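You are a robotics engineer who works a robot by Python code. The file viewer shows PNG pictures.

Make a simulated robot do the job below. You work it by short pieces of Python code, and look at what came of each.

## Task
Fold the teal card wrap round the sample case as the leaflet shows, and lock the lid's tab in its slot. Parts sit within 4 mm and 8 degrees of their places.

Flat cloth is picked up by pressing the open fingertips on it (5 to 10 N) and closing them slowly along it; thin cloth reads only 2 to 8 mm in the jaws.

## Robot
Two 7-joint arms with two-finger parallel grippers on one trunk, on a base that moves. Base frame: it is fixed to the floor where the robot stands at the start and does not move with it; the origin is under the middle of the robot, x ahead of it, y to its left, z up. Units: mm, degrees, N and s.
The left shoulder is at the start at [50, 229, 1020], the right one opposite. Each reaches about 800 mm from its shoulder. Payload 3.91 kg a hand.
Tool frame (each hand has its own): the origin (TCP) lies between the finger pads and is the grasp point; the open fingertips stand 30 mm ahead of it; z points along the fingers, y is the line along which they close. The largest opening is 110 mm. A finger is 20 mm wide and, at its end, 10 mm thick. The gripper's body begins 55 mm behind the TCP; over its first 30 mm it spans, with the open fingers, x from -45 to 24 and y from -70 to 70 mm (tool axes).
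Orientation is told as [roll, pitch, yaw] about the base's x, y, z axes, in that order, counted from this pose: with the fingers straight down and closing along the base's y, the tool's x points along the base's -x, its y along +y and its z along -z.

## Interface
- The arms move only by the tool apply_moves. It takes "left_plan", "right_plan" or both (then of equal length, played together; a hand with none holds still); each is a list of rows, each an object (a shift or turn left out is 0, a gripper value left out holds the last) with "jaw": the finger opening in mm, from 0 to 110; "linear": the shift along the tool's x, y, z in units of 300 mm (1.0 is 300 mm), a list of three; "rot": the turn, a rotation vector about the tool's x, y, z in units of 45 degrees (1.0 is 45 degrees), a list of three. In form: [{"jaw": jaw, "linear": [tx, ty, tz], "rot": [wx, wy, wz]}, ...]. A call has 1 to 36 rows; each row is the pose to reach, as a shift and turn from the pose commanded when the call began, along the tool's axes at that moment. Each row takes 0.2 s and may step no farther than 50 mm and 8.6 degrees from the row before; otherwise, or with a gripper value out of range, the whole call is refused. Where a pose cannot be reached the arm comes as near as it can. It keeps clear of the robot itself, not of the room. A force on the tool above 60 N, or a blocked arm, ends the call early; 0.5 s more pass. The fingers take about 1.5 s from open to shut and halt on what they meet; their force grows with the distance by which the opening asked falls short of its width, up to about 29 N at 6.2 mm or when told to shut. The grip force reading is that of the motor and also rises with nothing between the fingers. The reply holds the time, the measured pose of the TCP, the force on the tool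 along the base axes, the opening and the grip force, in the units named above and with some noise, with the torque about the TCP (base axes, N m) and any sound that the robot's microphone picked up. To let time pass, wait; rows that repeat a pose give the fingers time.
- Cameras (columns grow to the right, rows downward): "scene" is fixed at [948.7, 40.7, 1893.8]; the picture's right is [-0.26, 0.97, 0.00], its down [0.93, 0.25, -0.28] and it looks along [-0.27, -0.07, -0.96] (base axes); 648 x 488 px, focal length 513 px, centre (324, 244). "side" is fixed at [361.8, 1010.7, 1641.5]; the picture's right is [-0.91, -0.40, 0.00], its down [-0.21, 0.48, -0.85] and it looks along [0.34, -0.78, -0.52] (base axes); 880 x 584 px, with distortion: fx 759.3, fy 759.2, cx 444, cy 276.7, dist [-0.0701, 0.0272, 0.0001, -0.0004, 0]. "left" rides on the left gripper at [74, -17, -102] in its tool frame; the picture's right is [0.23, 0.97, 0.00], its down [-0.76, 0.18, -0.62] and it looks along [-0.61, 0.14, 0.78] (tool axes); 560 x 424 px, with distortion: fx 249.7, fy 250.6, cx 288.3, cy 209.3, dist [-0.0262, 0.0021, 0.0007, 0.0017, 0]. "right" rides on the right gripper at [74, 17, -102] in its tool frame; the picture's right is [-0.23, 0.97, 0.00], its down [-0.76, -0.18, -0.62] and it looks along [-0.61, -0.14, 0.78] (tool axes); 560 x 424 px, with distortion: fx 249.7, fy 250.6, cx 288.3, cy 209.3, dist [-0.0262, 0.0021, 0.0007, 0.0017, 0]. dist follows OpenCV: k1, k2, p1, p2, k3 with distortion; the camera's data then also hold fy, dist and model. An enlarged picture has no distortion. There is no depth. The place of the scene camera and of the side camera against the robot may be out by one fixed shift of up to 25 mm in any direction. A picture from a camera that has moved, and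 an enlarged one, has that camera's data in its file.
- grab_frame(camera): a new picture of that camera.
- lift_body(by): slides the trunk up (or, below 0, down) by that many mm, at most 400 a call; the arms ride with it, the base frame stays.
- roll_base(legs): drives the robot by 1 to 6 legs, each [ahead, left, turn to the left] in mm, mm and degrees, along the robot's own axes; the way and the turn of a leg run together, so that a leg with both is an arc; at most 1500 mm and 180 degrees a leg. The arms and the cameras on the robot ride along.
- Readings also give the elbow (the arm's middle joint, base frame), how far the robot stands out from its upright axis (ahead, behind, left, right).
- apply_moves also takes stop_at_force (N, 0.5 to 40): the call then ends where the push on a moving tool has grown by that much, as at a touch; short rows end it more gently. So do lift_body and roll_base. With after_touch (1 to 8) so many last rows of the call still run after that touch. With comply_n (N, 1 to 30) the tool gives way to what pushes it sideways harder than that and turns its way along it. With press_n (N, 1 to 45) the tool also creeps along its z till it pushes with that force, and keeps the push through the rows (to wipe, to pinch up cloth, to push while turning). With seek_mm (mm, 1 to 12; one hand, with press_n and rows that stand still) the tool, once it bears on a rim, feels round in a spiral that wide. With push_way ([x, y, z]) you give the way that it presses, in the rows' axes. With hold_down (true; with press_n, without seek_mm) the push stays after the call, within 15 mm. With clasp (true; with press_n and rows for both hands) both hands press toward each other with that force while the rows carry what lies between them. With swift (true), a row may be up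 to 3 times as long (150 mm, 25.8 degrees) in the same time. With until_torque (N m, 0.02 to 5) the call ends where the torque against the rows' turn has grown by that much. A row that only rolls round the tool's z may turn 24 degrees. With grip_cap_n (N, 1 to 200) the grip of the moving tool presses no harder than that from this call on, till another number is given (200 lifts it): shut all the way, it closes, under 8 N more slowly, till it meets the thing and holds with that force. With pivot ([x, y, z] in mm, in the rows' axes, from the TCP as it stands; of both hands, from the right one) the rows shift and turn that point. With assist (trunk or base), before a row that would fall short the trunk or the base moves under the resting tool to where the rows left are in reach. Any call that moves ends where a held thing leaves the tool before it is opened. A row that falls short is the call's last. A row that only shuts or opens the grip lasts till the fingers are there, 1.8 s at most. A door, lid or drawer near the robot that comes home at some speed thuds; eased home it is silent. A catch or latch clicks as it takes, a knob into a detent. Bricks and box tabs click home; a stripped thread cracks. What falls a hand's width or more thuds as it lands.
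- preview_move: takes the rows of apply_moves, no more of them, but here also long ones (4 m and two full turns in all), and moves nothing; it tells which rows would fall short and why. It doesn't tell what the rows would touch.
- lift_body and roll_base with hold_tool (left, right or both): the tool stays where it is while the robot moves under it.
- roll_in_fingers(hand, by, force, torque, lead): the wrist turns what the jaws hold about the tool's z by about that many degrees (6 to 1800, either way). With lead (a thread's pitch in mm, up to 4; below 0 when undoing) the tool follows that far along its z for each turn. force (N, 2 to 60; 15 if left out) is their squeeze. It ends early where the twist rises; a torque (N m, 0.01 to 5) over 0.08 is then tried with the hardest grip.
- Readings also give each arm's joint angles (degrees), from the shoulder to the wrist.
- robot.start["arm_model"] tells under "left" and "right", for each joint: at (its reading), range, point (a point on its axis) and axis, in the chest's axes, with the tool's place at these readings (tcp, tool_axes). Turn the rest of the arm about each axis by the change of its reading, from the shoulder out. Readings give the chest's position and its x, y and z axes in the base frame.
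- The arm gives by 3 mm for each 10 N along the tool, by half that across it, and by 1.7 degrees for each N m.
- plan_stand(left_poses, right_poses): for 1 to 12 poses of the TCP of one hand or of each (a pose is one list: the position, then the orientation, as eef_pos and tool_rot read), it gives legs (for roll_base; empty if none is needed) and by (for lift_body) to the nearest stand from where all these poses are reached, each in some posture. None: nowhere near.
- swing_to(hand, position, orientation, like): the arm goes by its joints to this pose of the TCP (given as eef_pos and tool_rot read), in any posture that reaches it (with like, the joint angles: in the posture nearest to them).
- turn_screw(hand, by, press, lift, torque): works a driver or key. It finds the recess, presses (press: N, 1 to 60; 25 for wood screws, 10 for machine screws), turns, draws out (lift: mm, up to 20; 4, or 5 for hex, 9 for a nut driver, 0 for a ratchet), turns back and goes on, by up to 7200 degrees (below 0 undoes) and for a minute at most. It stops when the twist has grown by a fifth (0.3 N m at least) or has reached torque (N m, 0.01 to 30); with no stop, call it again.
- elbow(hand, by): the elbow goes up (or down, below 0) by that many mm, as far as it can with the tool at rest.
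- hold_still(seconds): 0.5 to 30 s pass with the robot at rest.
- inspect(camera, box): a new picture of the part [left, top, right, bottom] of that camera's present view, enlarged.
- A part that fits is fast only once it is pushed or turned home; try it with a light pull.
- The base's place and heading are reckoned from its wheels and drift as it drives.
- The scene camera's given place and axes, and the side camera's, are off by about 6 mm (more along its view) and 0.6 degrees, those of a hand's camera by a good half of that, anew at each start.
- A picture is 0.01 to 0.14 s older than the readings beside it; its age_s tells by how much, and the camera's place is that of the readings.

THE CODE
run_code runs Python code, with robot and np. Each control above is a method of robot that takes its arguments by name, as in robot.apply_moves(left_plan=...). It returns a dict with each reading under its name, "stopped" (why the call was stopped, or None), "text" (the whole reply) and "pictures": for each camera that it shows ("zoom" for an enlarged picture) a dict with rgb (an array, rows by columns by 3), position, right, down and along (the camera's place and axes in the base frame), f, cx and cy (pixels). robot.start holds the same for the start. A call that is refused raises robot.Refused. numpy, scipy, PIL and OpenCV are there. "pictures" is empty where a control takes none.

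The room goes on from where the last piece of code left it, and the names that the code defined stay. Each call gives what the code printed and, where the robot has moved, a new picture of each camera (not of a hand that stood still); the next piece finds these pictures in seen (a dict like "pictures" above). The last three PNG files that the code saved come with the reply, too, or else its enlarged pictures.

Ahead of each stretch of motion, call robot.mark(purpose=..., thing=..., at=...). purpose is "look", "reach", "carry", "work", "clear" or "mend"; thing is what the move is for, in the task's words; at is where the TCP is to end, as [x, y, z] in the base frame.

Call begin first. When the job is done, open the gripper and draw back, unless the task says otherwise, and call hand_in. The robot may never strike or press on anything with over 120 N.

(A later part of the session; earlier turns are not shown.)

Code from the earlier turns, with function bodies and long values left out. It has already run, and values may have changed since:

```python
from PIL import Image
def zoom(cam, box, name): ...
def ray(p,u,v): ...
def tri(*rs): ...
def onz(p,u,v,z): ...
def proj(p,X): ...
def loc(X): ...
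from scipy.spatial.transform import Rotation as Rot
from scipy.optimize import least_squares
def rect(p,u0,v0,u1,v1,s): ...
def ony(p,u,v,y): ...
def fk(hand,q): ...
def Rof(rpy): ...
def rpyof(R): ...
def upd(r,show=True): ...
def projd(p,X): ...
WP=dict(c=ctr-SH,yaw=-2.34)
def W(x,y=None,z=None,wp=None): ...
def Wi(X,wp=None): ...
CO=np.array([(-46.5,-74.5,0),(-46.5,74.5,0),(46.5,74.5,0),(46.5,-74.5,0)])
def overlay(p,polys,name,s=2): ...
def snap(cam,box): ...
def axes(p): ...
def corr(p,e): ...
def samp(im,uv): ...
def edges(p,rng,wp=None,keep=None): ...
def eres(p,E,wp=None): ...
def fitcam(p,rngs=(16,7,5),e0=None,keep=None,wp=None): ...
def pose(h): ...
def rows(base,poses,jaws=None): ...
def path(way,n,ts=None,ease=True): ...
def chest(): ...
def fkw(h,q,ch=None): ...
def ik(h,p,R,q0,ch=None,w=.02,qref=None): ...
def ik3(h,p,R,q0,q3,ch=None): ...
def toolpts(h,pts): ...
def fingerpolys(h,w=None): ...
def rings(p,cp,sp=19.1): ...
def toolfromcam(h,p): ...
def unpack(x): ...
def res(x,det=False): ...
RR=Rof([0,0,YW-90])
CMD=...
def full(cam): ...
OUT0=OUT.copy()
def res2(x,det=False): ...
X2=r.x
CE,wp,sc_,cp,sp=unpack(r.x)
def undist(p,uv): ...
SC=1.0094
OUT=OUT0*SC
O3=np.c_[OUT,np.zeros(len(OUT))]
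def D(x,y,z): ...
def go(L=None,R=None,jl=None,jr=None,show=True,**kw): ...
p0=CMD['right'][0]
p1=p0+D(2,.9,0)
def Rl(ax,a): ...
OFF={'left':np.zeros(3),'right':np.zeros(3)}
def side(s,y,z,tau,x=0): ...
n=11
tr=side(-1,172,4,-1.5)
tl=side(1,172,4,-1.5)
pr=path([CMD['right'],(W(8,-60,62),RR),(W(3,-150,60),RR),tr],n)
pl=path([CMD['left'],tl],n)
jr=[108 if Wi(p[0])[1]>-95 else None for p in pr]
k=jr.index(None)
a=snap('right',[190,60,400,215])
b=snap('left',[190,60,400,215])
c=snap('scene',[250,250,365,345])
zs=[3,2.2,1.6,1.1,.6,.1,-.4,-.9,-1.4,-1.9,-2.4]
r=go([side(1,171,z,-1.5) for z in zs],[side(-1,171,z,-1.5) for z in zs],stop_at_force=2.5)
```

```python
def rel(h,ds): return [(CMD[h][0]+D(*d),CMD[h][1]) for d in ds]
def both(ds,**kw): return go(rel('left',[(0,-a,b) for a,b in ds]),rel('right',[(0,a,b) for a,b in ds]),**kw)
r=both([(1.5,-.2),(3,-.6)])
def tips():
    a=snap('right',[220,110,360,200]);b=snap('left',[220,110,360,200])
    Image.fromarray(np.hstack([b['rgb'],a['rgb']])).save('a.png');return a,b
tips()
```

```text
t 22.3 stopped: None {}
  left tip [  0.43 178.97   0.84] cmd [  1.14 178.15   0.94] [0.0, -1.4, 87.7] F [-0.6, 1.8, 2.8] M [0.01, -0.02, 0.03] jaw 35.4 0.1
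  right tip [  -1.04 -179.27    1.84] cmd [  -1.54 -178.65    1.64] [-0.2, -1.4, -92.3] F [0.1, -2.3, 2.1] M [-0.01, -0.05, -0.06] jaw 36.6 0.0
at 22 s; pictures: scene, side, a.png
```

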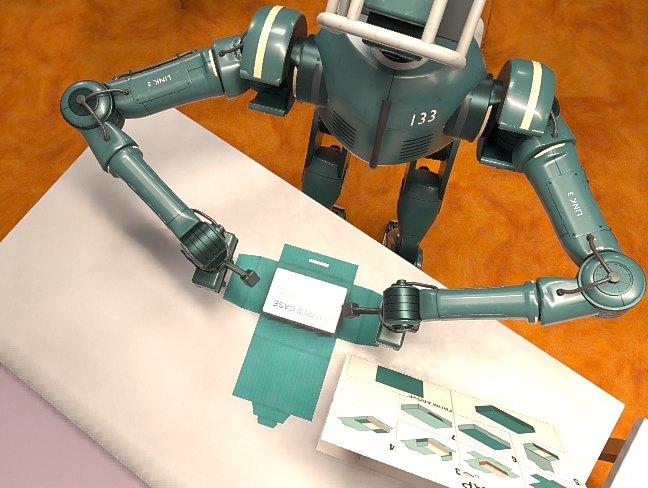

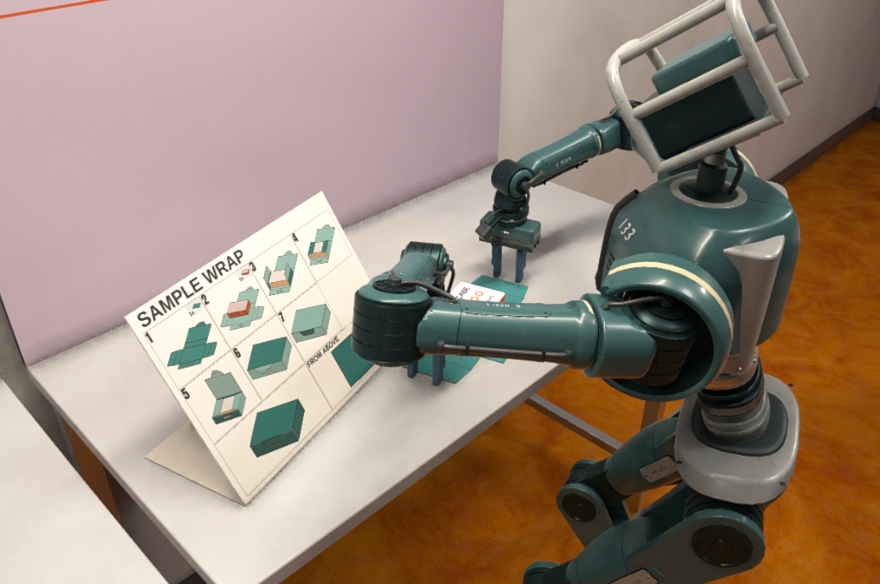

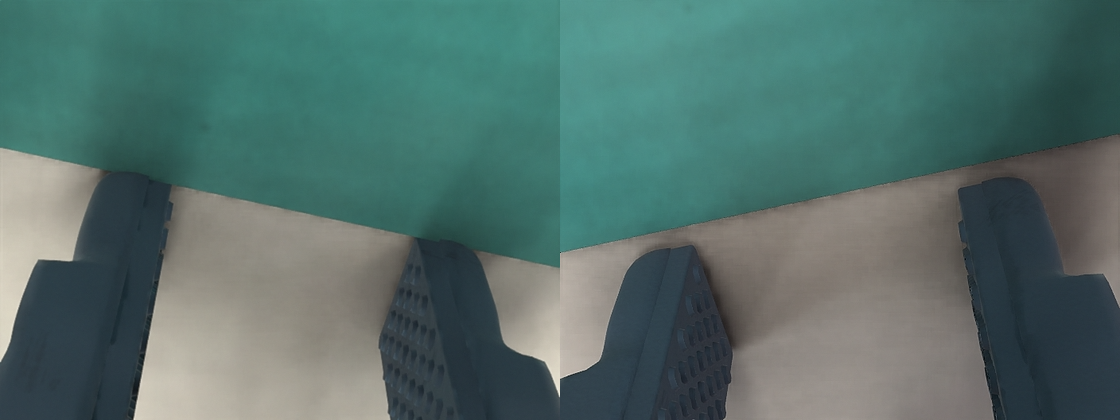

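```python
robot.mark(purpose='work',thing="wrap's side walls",at=side(-1,80,30,30)[0].tolist())
r=go(rel('left',[(0,-.4,.1),(0,-.9,.2),(0,-1.5,.3)]),rel('right',[(0,2.5,.1),(0,4.4,.2),(0,5.4,.2)]))
tips()
```

```text
t 23.0 stopped: None {}
  left tip [  0.33 178.97   0.84] cmd [  1.14 176.65   1.24] [0.0, -1.6, 87.7] F [2.1, 4.5, 3.3] M [0.11, 0.02, -0.02] jaw 35.4 0.1
  right tip [  -1.65 -176.7     1.54] cmd [  -1.54 -173.25    1.84] [-0.2, -1.6, -92.3] F [-1.7, -6.5, 3.6] M [-0.15, -0.04, 0.0] jaw 36.6 0.0
at 23 s; pictures: scene, right, side, a.png
```

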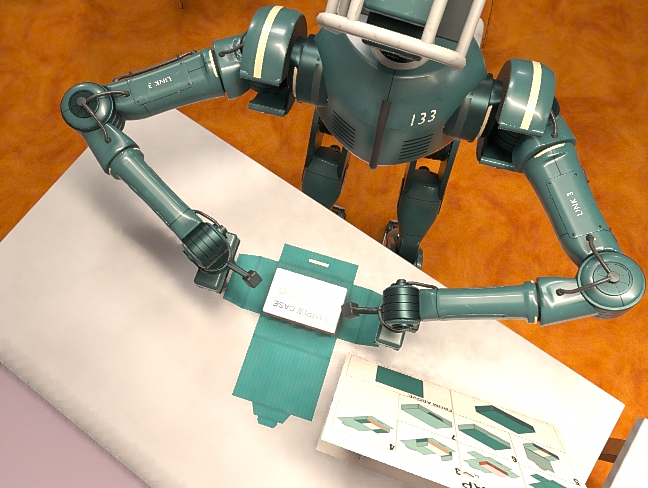

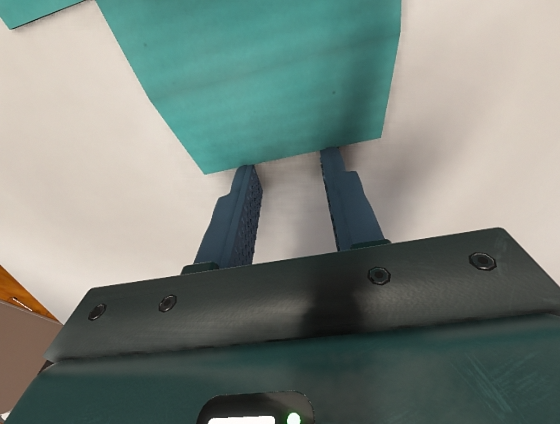

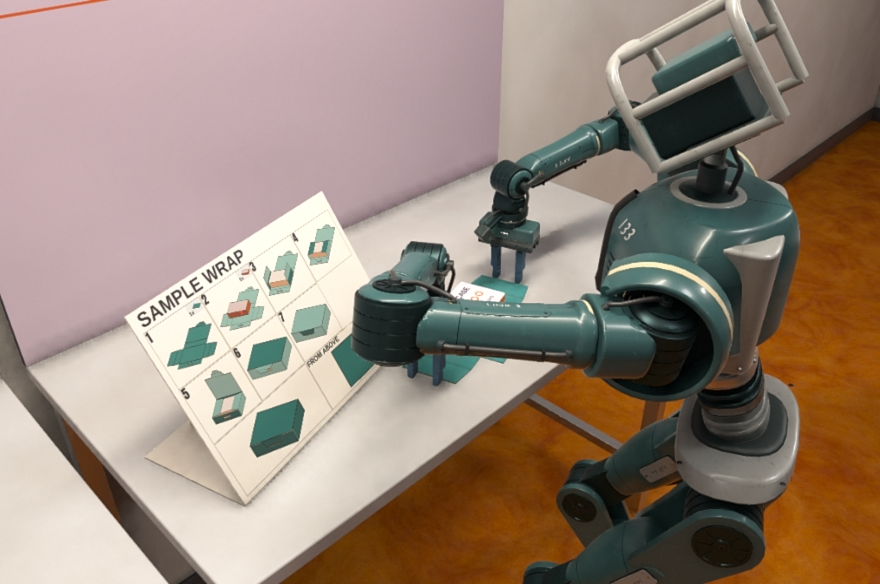

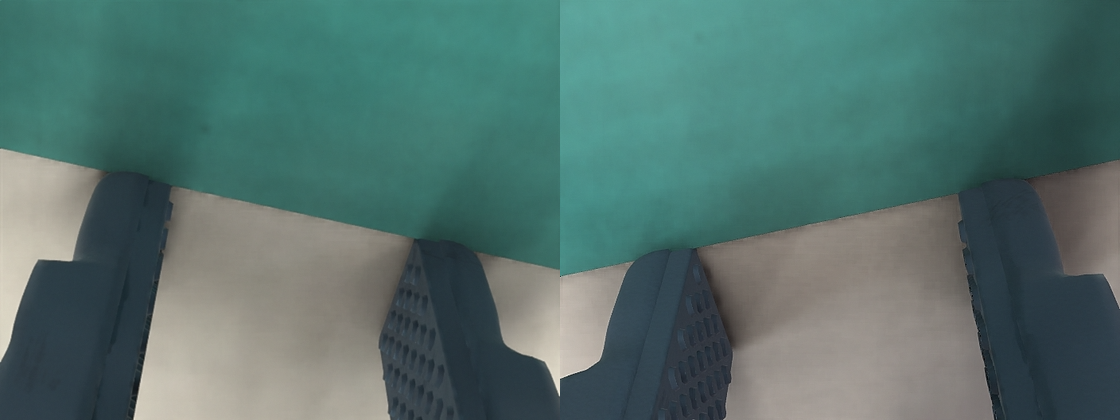

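```python
r=both([(.3,2),(.6,5),(1.2,9),(2.4,15),(4.5,22)])
tips();c=snap('side',[395,235,555,390]);Image.fromarray(c['rgb']).save('b.png')
```

```text
t 24.4 stopped: None {}
  left tip [ -0.34 170.93  22.44] cmd [  1.14 172.15  23.24] [0.2, -1.4, 87.6] F [-0.3, -0.2, -0.4] M [0.02, 0.01, 0.03] jaw 35.6 0.0
  right tip [  -1.24 -170.88   24.54] cmd [  -1.54 -168.75   23.84] [-0.1, -1.4, -92.4] F [-1.2, 0.4, 0.2] M [0.02, -0.01, 0.0] jaw 36.6 0.1
at 24 s; pictures: scene, right, left, side, a.png, b.png
```

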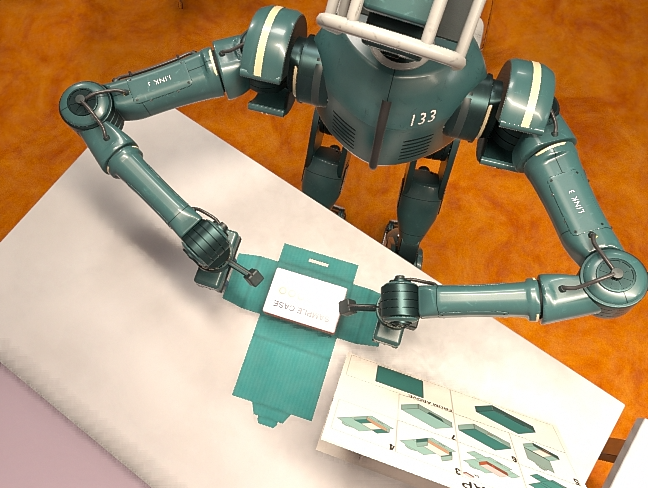

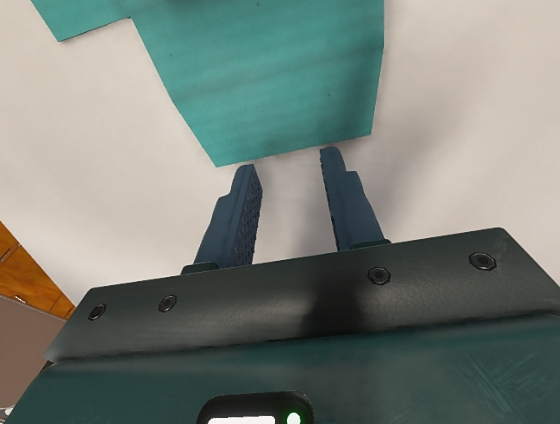

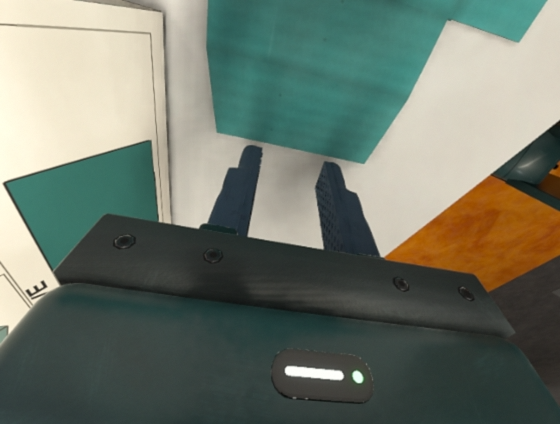

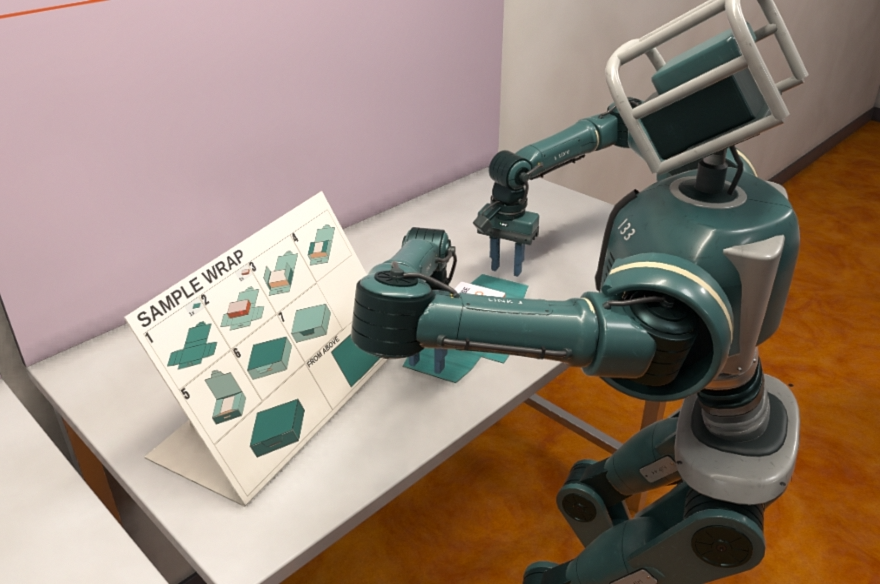

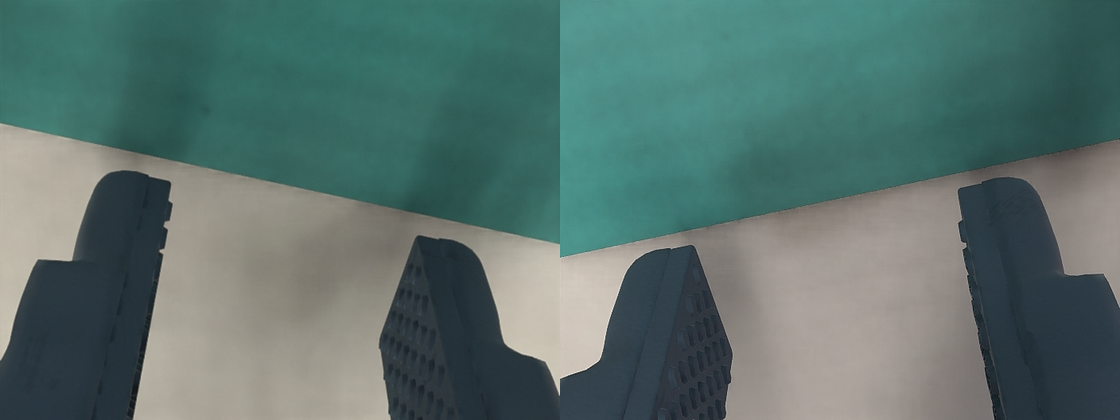

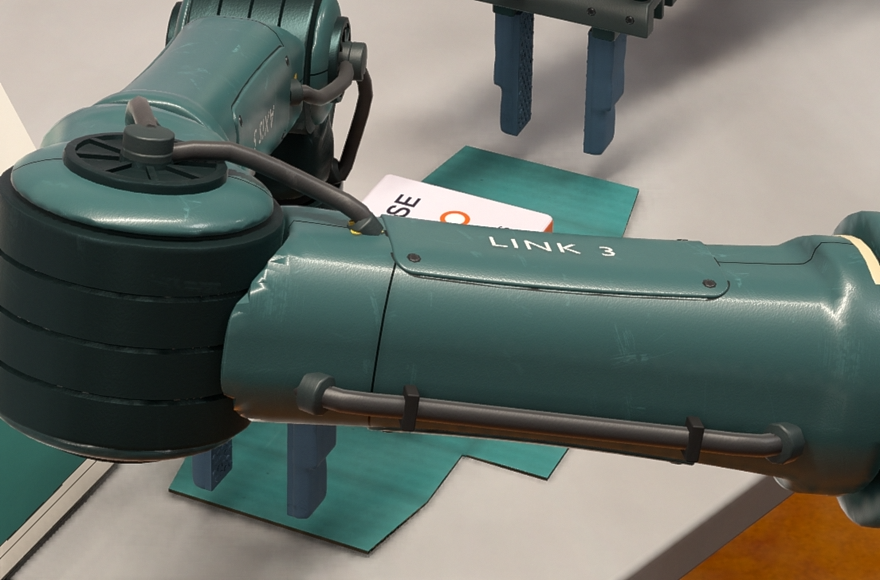

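```python
a=full('right');b=full('left');c=snap('scene',[200,230,420,440])
overlay(corr(c,CE['scene']),[W(O3),W(CO+[7.8,0,34.5])],'c.png')
d=snap('side',[395,345,475,390]);overlay(corr(d,CE['side']),[W(O3)],'a.png',1)
d=snap('side',[465,250,535,300]);overlay(corr(d,CE['side']),[W(O3)]+fingerpolys('right'),'b.png',1)
```

```text
at 24 s; pictures: c.png, a.png, b.png
```

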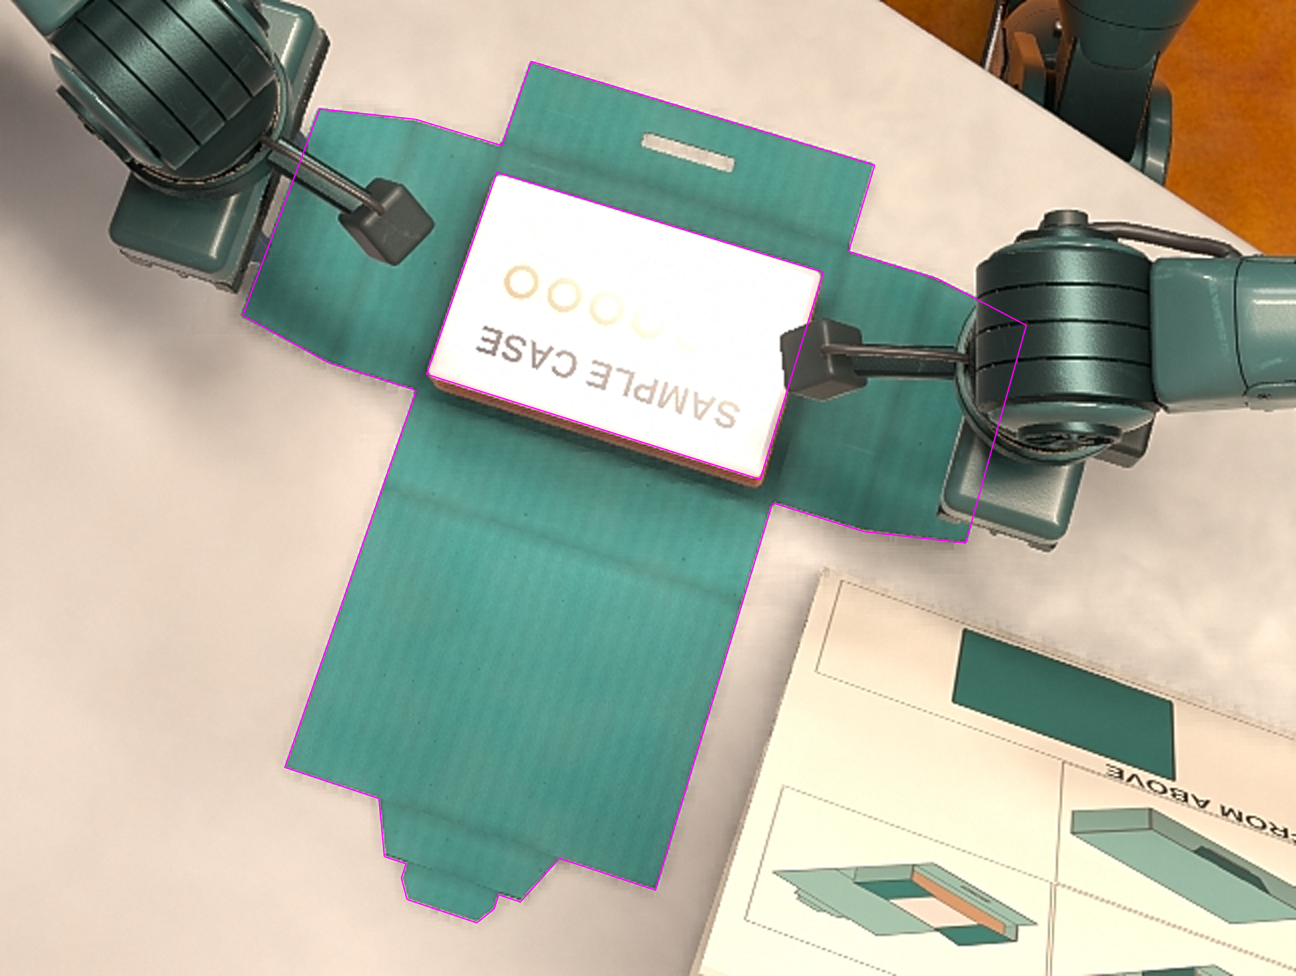

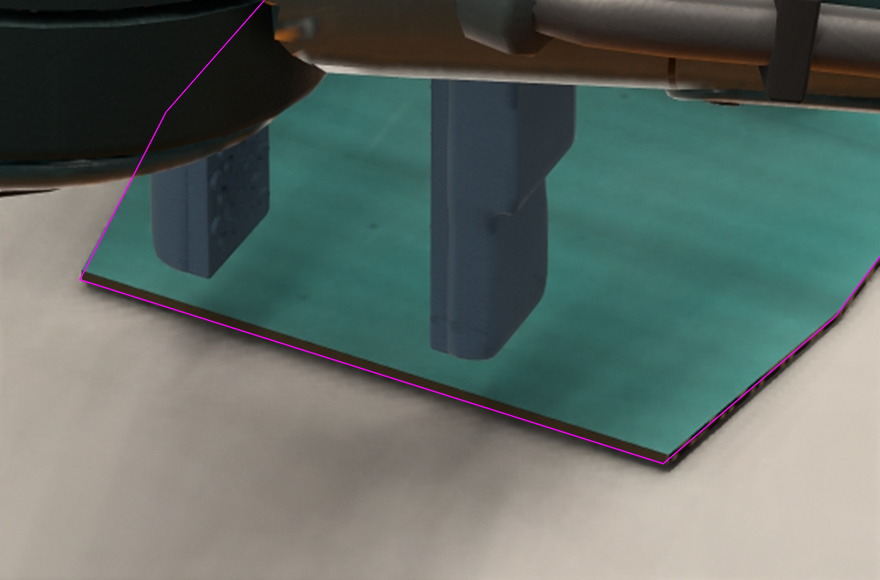

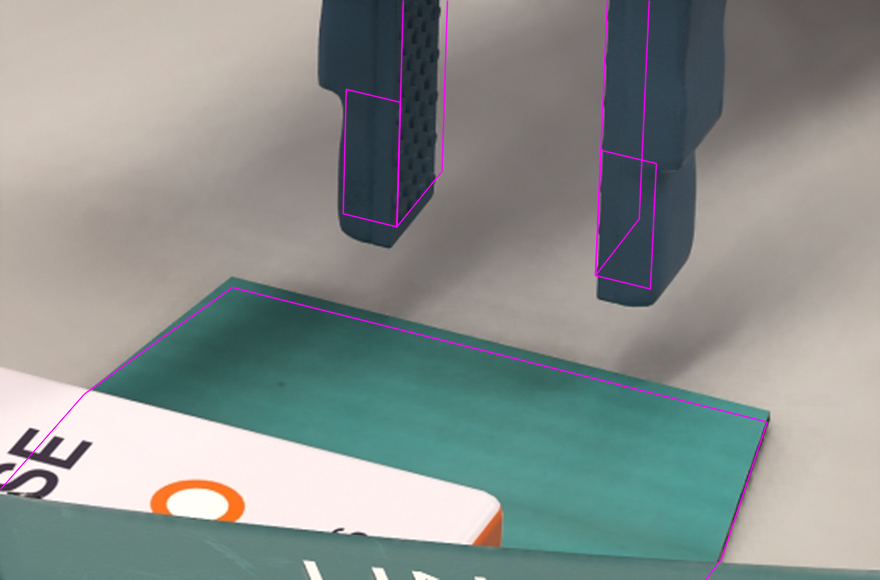

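```python
r=least_squares(lambda x:np.r_[res2(x),(x[26]-851.8)/.2],X2);X2=r.x
CE,wp,sc_,cp,sp=unpack(r.x);print(CE,wp,sc_,cp)
WP.update(c=wp['c'].copy(),yaw=float(wp['yaw']));SC=sc_;OUT=OUT0*SC;O3=np.c_[OUT,np.zeros(len(OUT))]
# z=0 is the card's upper face; table at -1.6
old=np.array([782.86,-66.96,848.87]);dl=Wi(old);print(dl)
OFF['left']=np.array([0,2.6+dl[1],1.45+dl[2]+1.6]);OFF['right']=np.array([0,1.0+dl[1],2.0+dl[2]+1.6]);print(OFF)
def sides(ws,**kw): return go([side(1,*w) for w in ws],[side(-1,*w) for w in ws],**kw)
robot.mark(purpose='mend',thing="wrap's side flaps",at=side(-1,164,-1,-1.5)[0].tolist())
r=sides([(165,16,-1.5),(169.5,7,-1.5),(169.5,1,-1.5),(168.5,-1,-1.5),(166.5,-1,-1.5),(164.5,-1,-1.5),(163,-.8,-1.5)])
tips()
```

```text
{'right': array([ 0.32, -0.86,  6.77,  0.22, -0.4 , -0.17]), 'left': array([-0.88,  2.3 ,  0.5 ,  0.35, -0.15, -0.11]), 'scene': array([-26.14,   1.93,  -1.85,   0.07,  -0.02,   0.  ]), 'side': array([  5.54, -15.09,  11.71,  -0.08,  -0.14,  -0.04])} {'c': array([783.26, -67.1 , 851.57]), 'yaw': np.float64(-2.372012584584814)} 1.0043831491268687 {'c': array([ 951.64, -318.35,  885.53]), 'yaw': np.float64(-12.784384930914237)}
[-0.4   0.13 -2.7 ]
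{'left': array([0.  , 2.73, 0.35]), 'right': array([0.  , 1.13, 0.9 ])}
t 26.3 stopped: None {}
  left tip [ -0.61 177.23  -1.45] cmd [  0.   175.72  -0.19] [0.1, -1.9, 87.7] F [-0.3, 6.7, -0.1] M [0.15, -0.07, -0.02] jaw 35.7 0.1
  right tip [  -0.28 -175.7    -1.45] cmd [   0.   -171.87    0.36] [-0.1, -2.0, -92.3] F [0.0, -7.5, 0.1] M [-0.2, 0.02, 0.04] jaw 36.6 0.2
at 26 s; pictures: scene, right, left, side, a.png
```

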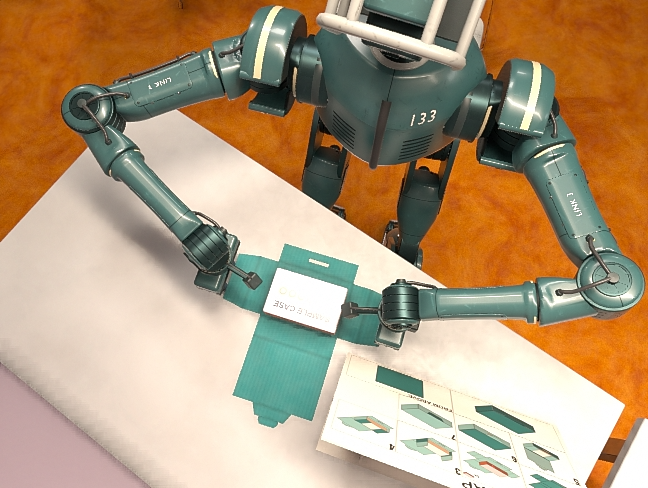

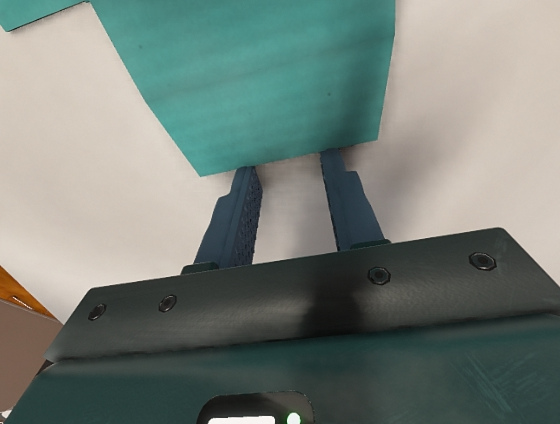

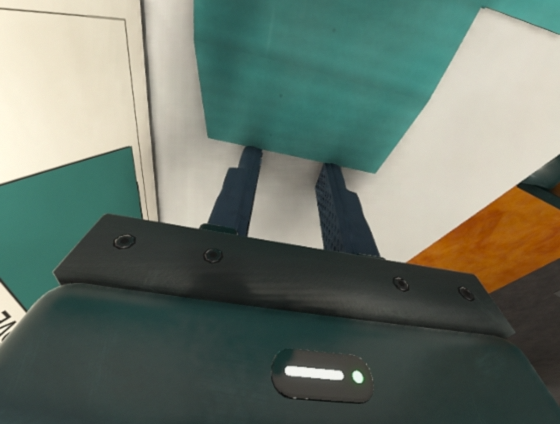

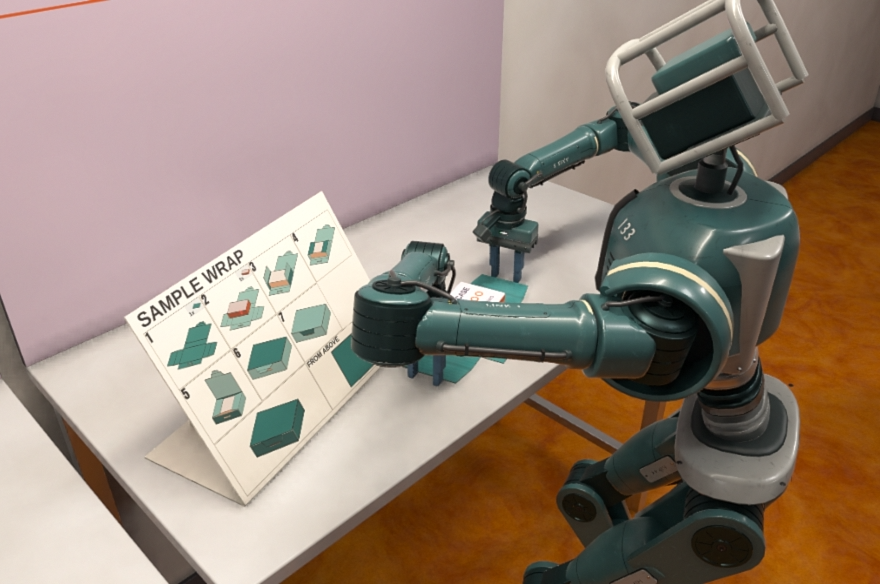

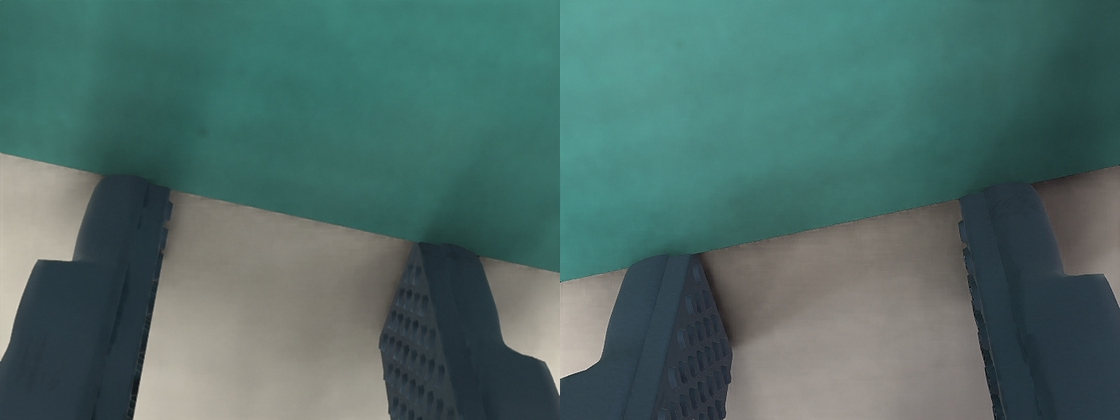

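```python
robot.mark(purpose='work',thing="wrap's side walls",at=side(-1,80,30,30)[0].tolist())
r=both([(.4,2.5),(1.0,6),(1.9,10),(3.2,14)])
tips();d=snap('side',[395,335,475,390]);overlay(corr(d,CE['side']),[W(O3)],'b.png',1)
```

```text
t 27.5 stopped: None {}
  left tip [ -0.92 176.62  13.86] cmd [  0.   172.52  13.81] [0.0, -2.3, 87.7] F [0.8, 11.1, 2.0] M [0.27, -0.02, -0.04] jaw 35.8 0.1
  right tip [   0.04 -173.79   13.65] cmd [   0.   -168.67   14.36] [-0.1, -2.2, -92.4] F [-0.8, -9.9, 2.2] M [-0.28, 0.01, 0.06] jaw 36.6 0.1
at 28 s; pictures: scene, right, left, side, a.png, b.png
```

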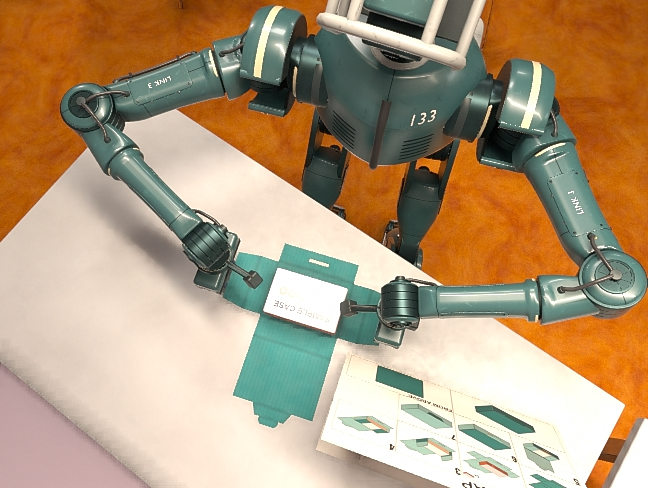

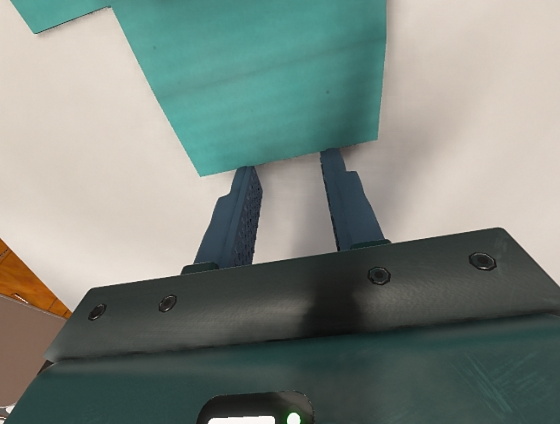

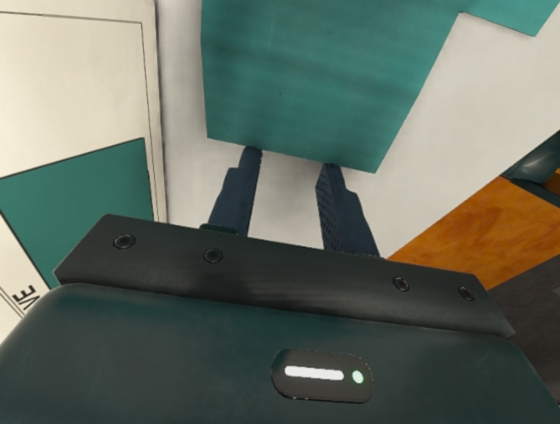

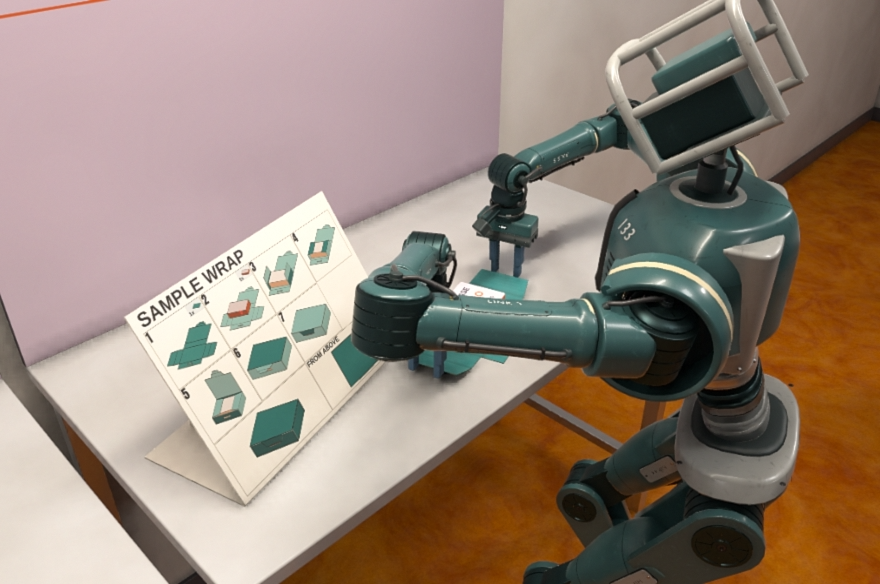

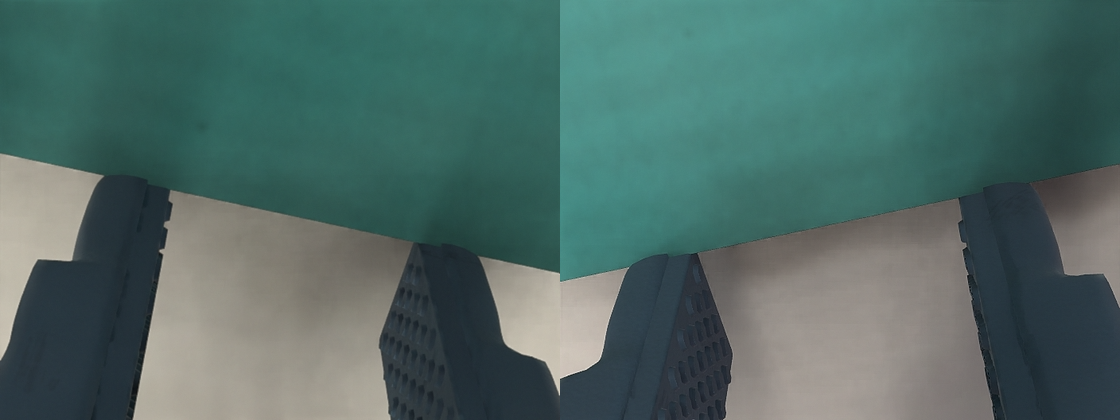

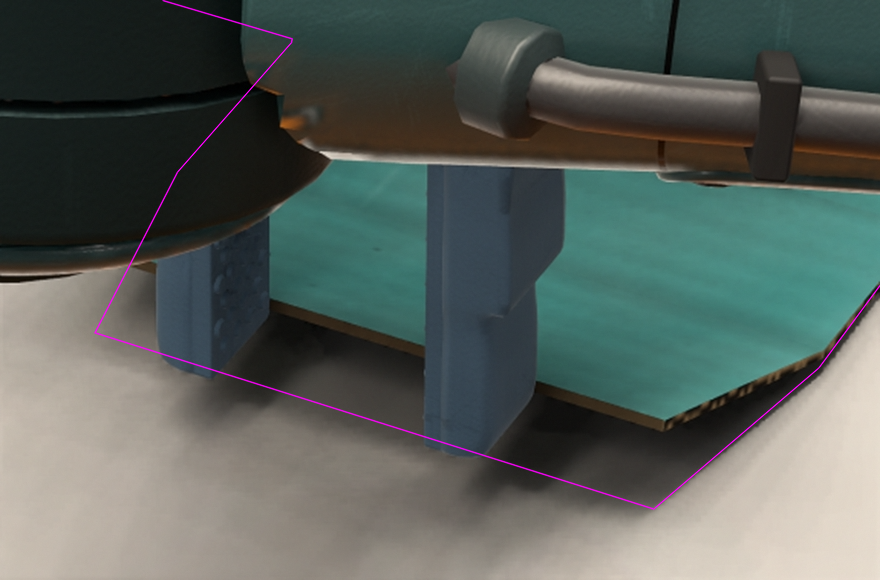

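```python
Y0,L1,L2=82.6,40.2,43.3
def tip2(a,b,x0=Y0,l1=L1,l2=L2):
    a,b=np.radians([a,a+b]);return x0+l1*np.cos(a)+l2*np.cos(b),l1*np.sin(a)+l2*np.sin(b)
ws=[]
for a,b,pre in [(5,16,4),(7,21,3.5),(12,26,3),(20,30,2.5),(30,34,2),(40,37,1.5)]:
    y,z=tip2(a,b);ws.append((y-pre,z-2.5,-1.5))
print(np.array(ws))
r=sides(ws)
d=snap('side',[395,235,555,390]);Image.fromarray(d['rgb']).save('b.png')
c=snap('scene',[215,235,405,365]);overlay(corr(c,CE['scene']),[W(O3),W(CO+[7.8,0,34.5])],'c.png')
```

```text
[[159.07  16.52  -1.5 ]
 [157.23  22.73  -1.5 ]
 [153.04  32.52  -1.5 ]
 [145.71  44.42  -1.5 ]
 [134.4   56.52  -1.5 ]
 [121.64  65.53  -1.5 ]]
t 29.2 stopped: None {}
  left tip [ -1.02 134.02  66.64] cmd [  0.   134.36  66.14] [0.1, -1.6, 87.7] F [-0.7, 1.7, 0.0] M [0.03, 0.01, -0.02] jaw 35.8 0.0
  right tip [  -0.65 -130.32   66.74] cmd [  -0.   -130.5    66.69] [-0.1, -1.5, -92.3] F [-0.2, -0.6, 0.5] M [-0.04, 0.06, 0.06] jaw 36.6 0.1
at 29 s; pictures: scene, right, left, side, b.png, c.png
```

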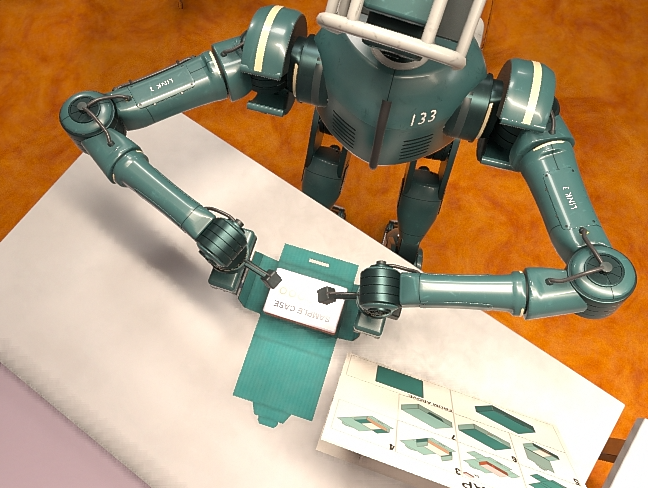

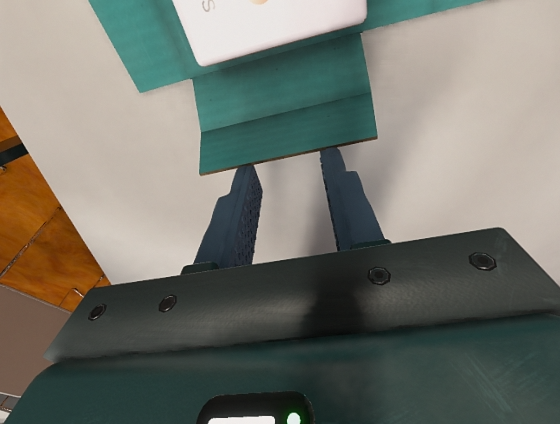

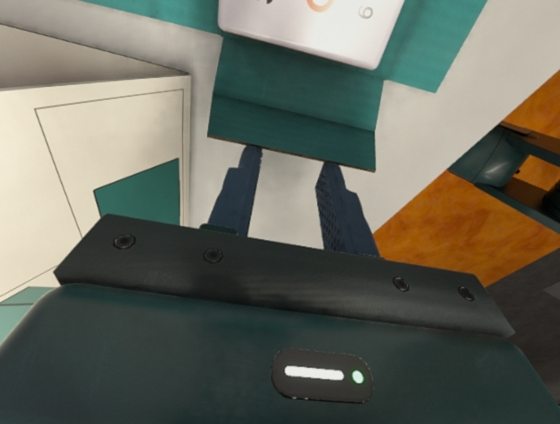

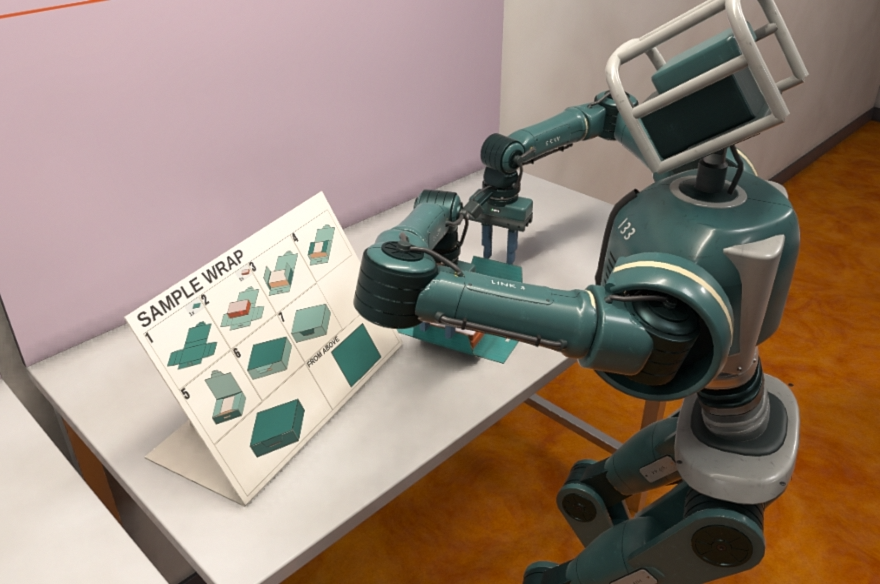

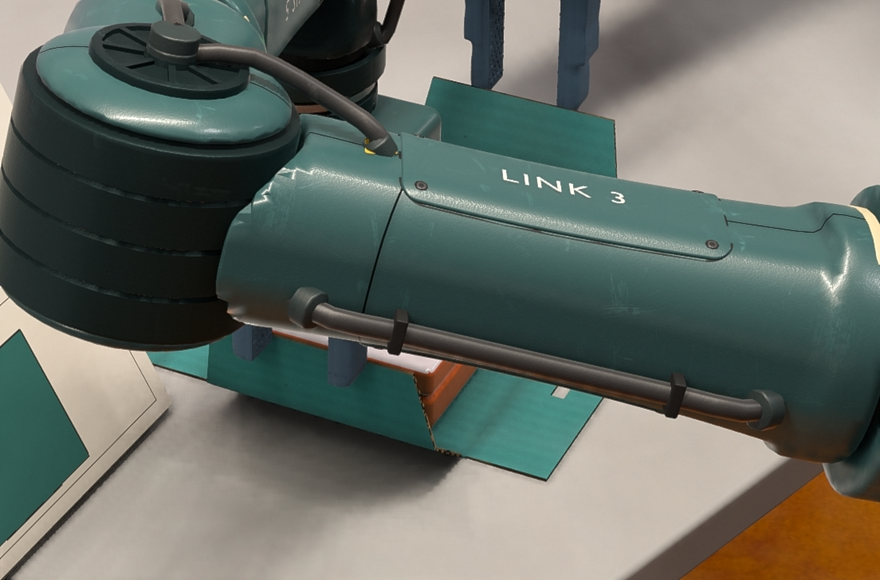

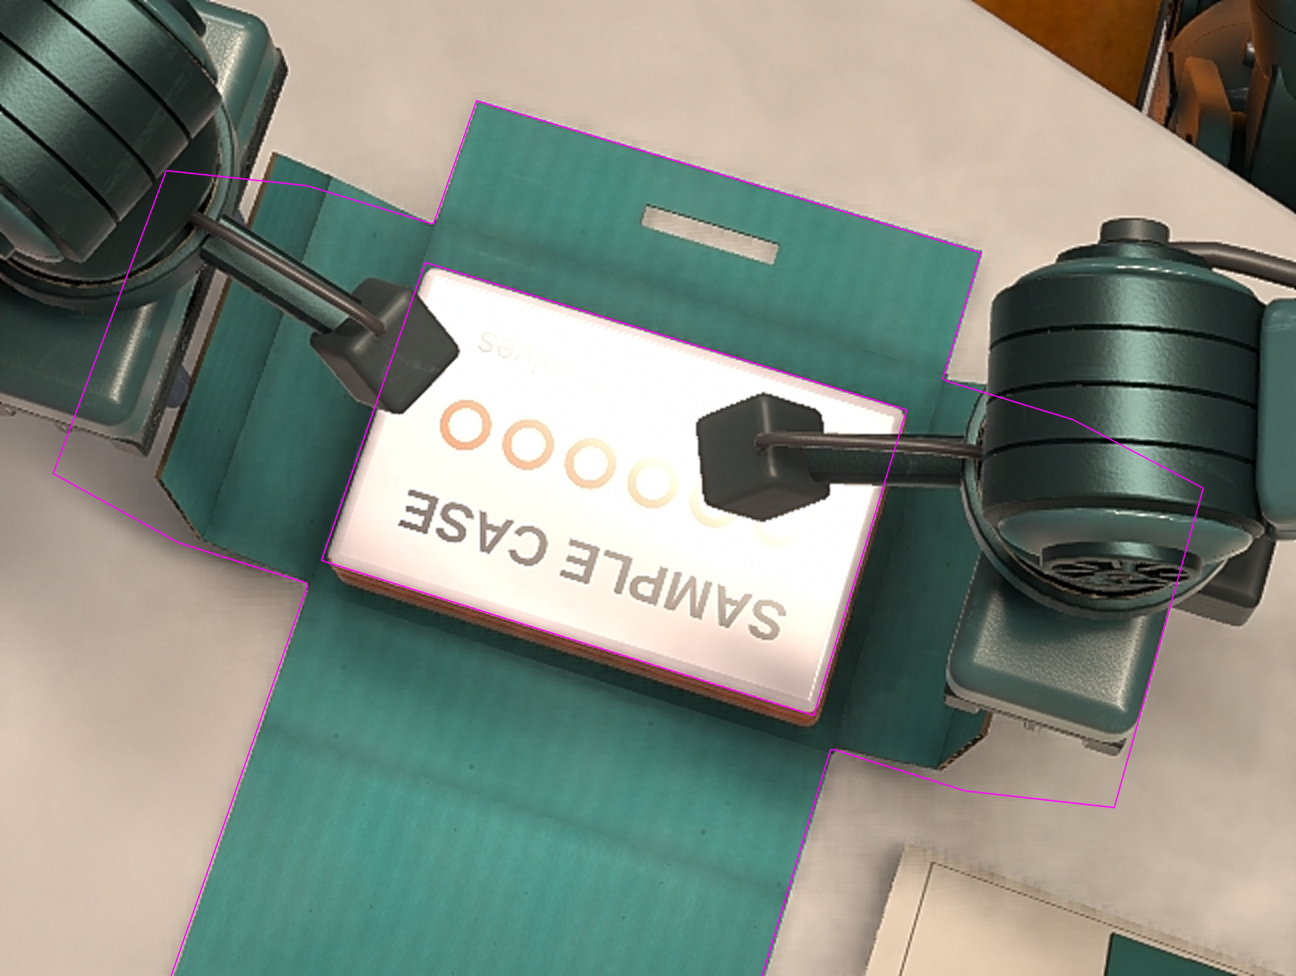

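```python
XH=58.4
def chain(x0,Ls,angs):
    P=[np.array([x0,-.8])];a=0
    for l,t in zip(Ls,angs):
        a+=np.radians(t);P.append(P[-1]+l*np.array([np.cos(a),np.sin(a)]))
    return P
LB=[43.0,122.7,21.0,13.1];LFW=41.2
def model(A,parts='LRFB'):
    ps=[]
    for s,k in((1,'L'),(-1,'R')):
        if k not in parts: continue
        P=chain(Y0,[L1,L2],A[k]);w=[58,58,49.6]
        for i in range(2): ps.append(np.array([(-w[i],s*P[i][0],P[i][1]),(w[i],s*P[i][0],P[i][1]),(w[i+1],s*P[i+1][0],P[i+1][1]),(-w[i+1],s*P[i+1][0],P[i+1][1])]))
    if 'F' in parts:
      for (l0,l1,w) in((0,LFW,81.6),(18.5,25.2,21.5)):
        a=chain(XH,[l0],A['F'])[1];b=chain(XH,[l1],A['F'])[1]
        ps.append(np.array([(-a[0],w,a[1]),(-a[0],-w,a[1]),(-b[0],-w,b[1]),(-b[0],w,b[1])]))
    if 'B' in parts:
      P=chain(XH,LB,A['B'])
      for i,(w0,w1) in enumerate([(81.6,81.6),(81.6,81.6),(39.8,29.8),(20.3,15.3)]):
        ps.append(np.array([(P[i][0],w0,P[i][1]),(P[i][0],-w0,P[i][1]),(P[i+1][0],-w1,P[i+1][1]),(P[i+1][0],w1,P[i+1][1])]))
    return ps
def cpt(a,b,d):
    P=chain(Y0,[L1,d],[a,b])[2];f=np.radians(a+b);return P+.8*np.array([np.sin(f),-np.cos(f)])
ws=[(*cpt(a,b,41),t) for a,b,t in[(45,40,3),(54,42,9),(64,44,15),(74,46,21),(84,48,27),(90,50,31)]]
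print(np.array(ws))
a=rows(CMD['left'],[side(1,*w) for w in ws]);b=rows(CMD['right'],[side(-1,*w) for w in ws])
t=robot.preview_move(left_plan=a,right_plan=b)['text'];print(t)
if 'short' not in t:
    r=sides(ws)
    A=dict(L=[90,50],R=[90,50],F=[0],B=[0,0,0,0])
    d=snap('side',[415,255,535,375]);overlay(corr(d,CE['side']),[W(p) for p in model(A,'LR')],'b.png',1)
    c=snap('scene',[245,250,365,345]);overlay(corr(c,CE['scene']),[W(p) for p in model(A)]+[W(CO+[7.8,0,34.5])],'c.png')
```

```text
[[115.4   68.4    3.  ]
 [102.74  72.58   9.  ]
 [ 88.31  74.57  15.  ]
 [ 73.87  73.75  21.  ]
 [ 59.96  70.18  27.  ]
 [ 51.71  66.37  31.  ]]
every row is in reach
t 31.0 stopped: None {}
  left tip [-1.21 62.79 61.47] cmd [ 0.   63.01 61.57] [0.2, 31.2, 87.6] F [-0.2, 0.6, 1.2] M [-0.04, 0.02, -0.03] jaw 35.8 0.7
  right tip [  0.48 -59.69  61.32] cmd [ -0.   -59.15  62.12] [0.0, 31.0, -92.1] F [-0.1, -1.1, 0.5] M [-0.01, -0.01, 0.01] jaw 36.6 0.1
at 31 s; pictures: scene, right, left, side, b.png, c.png
```

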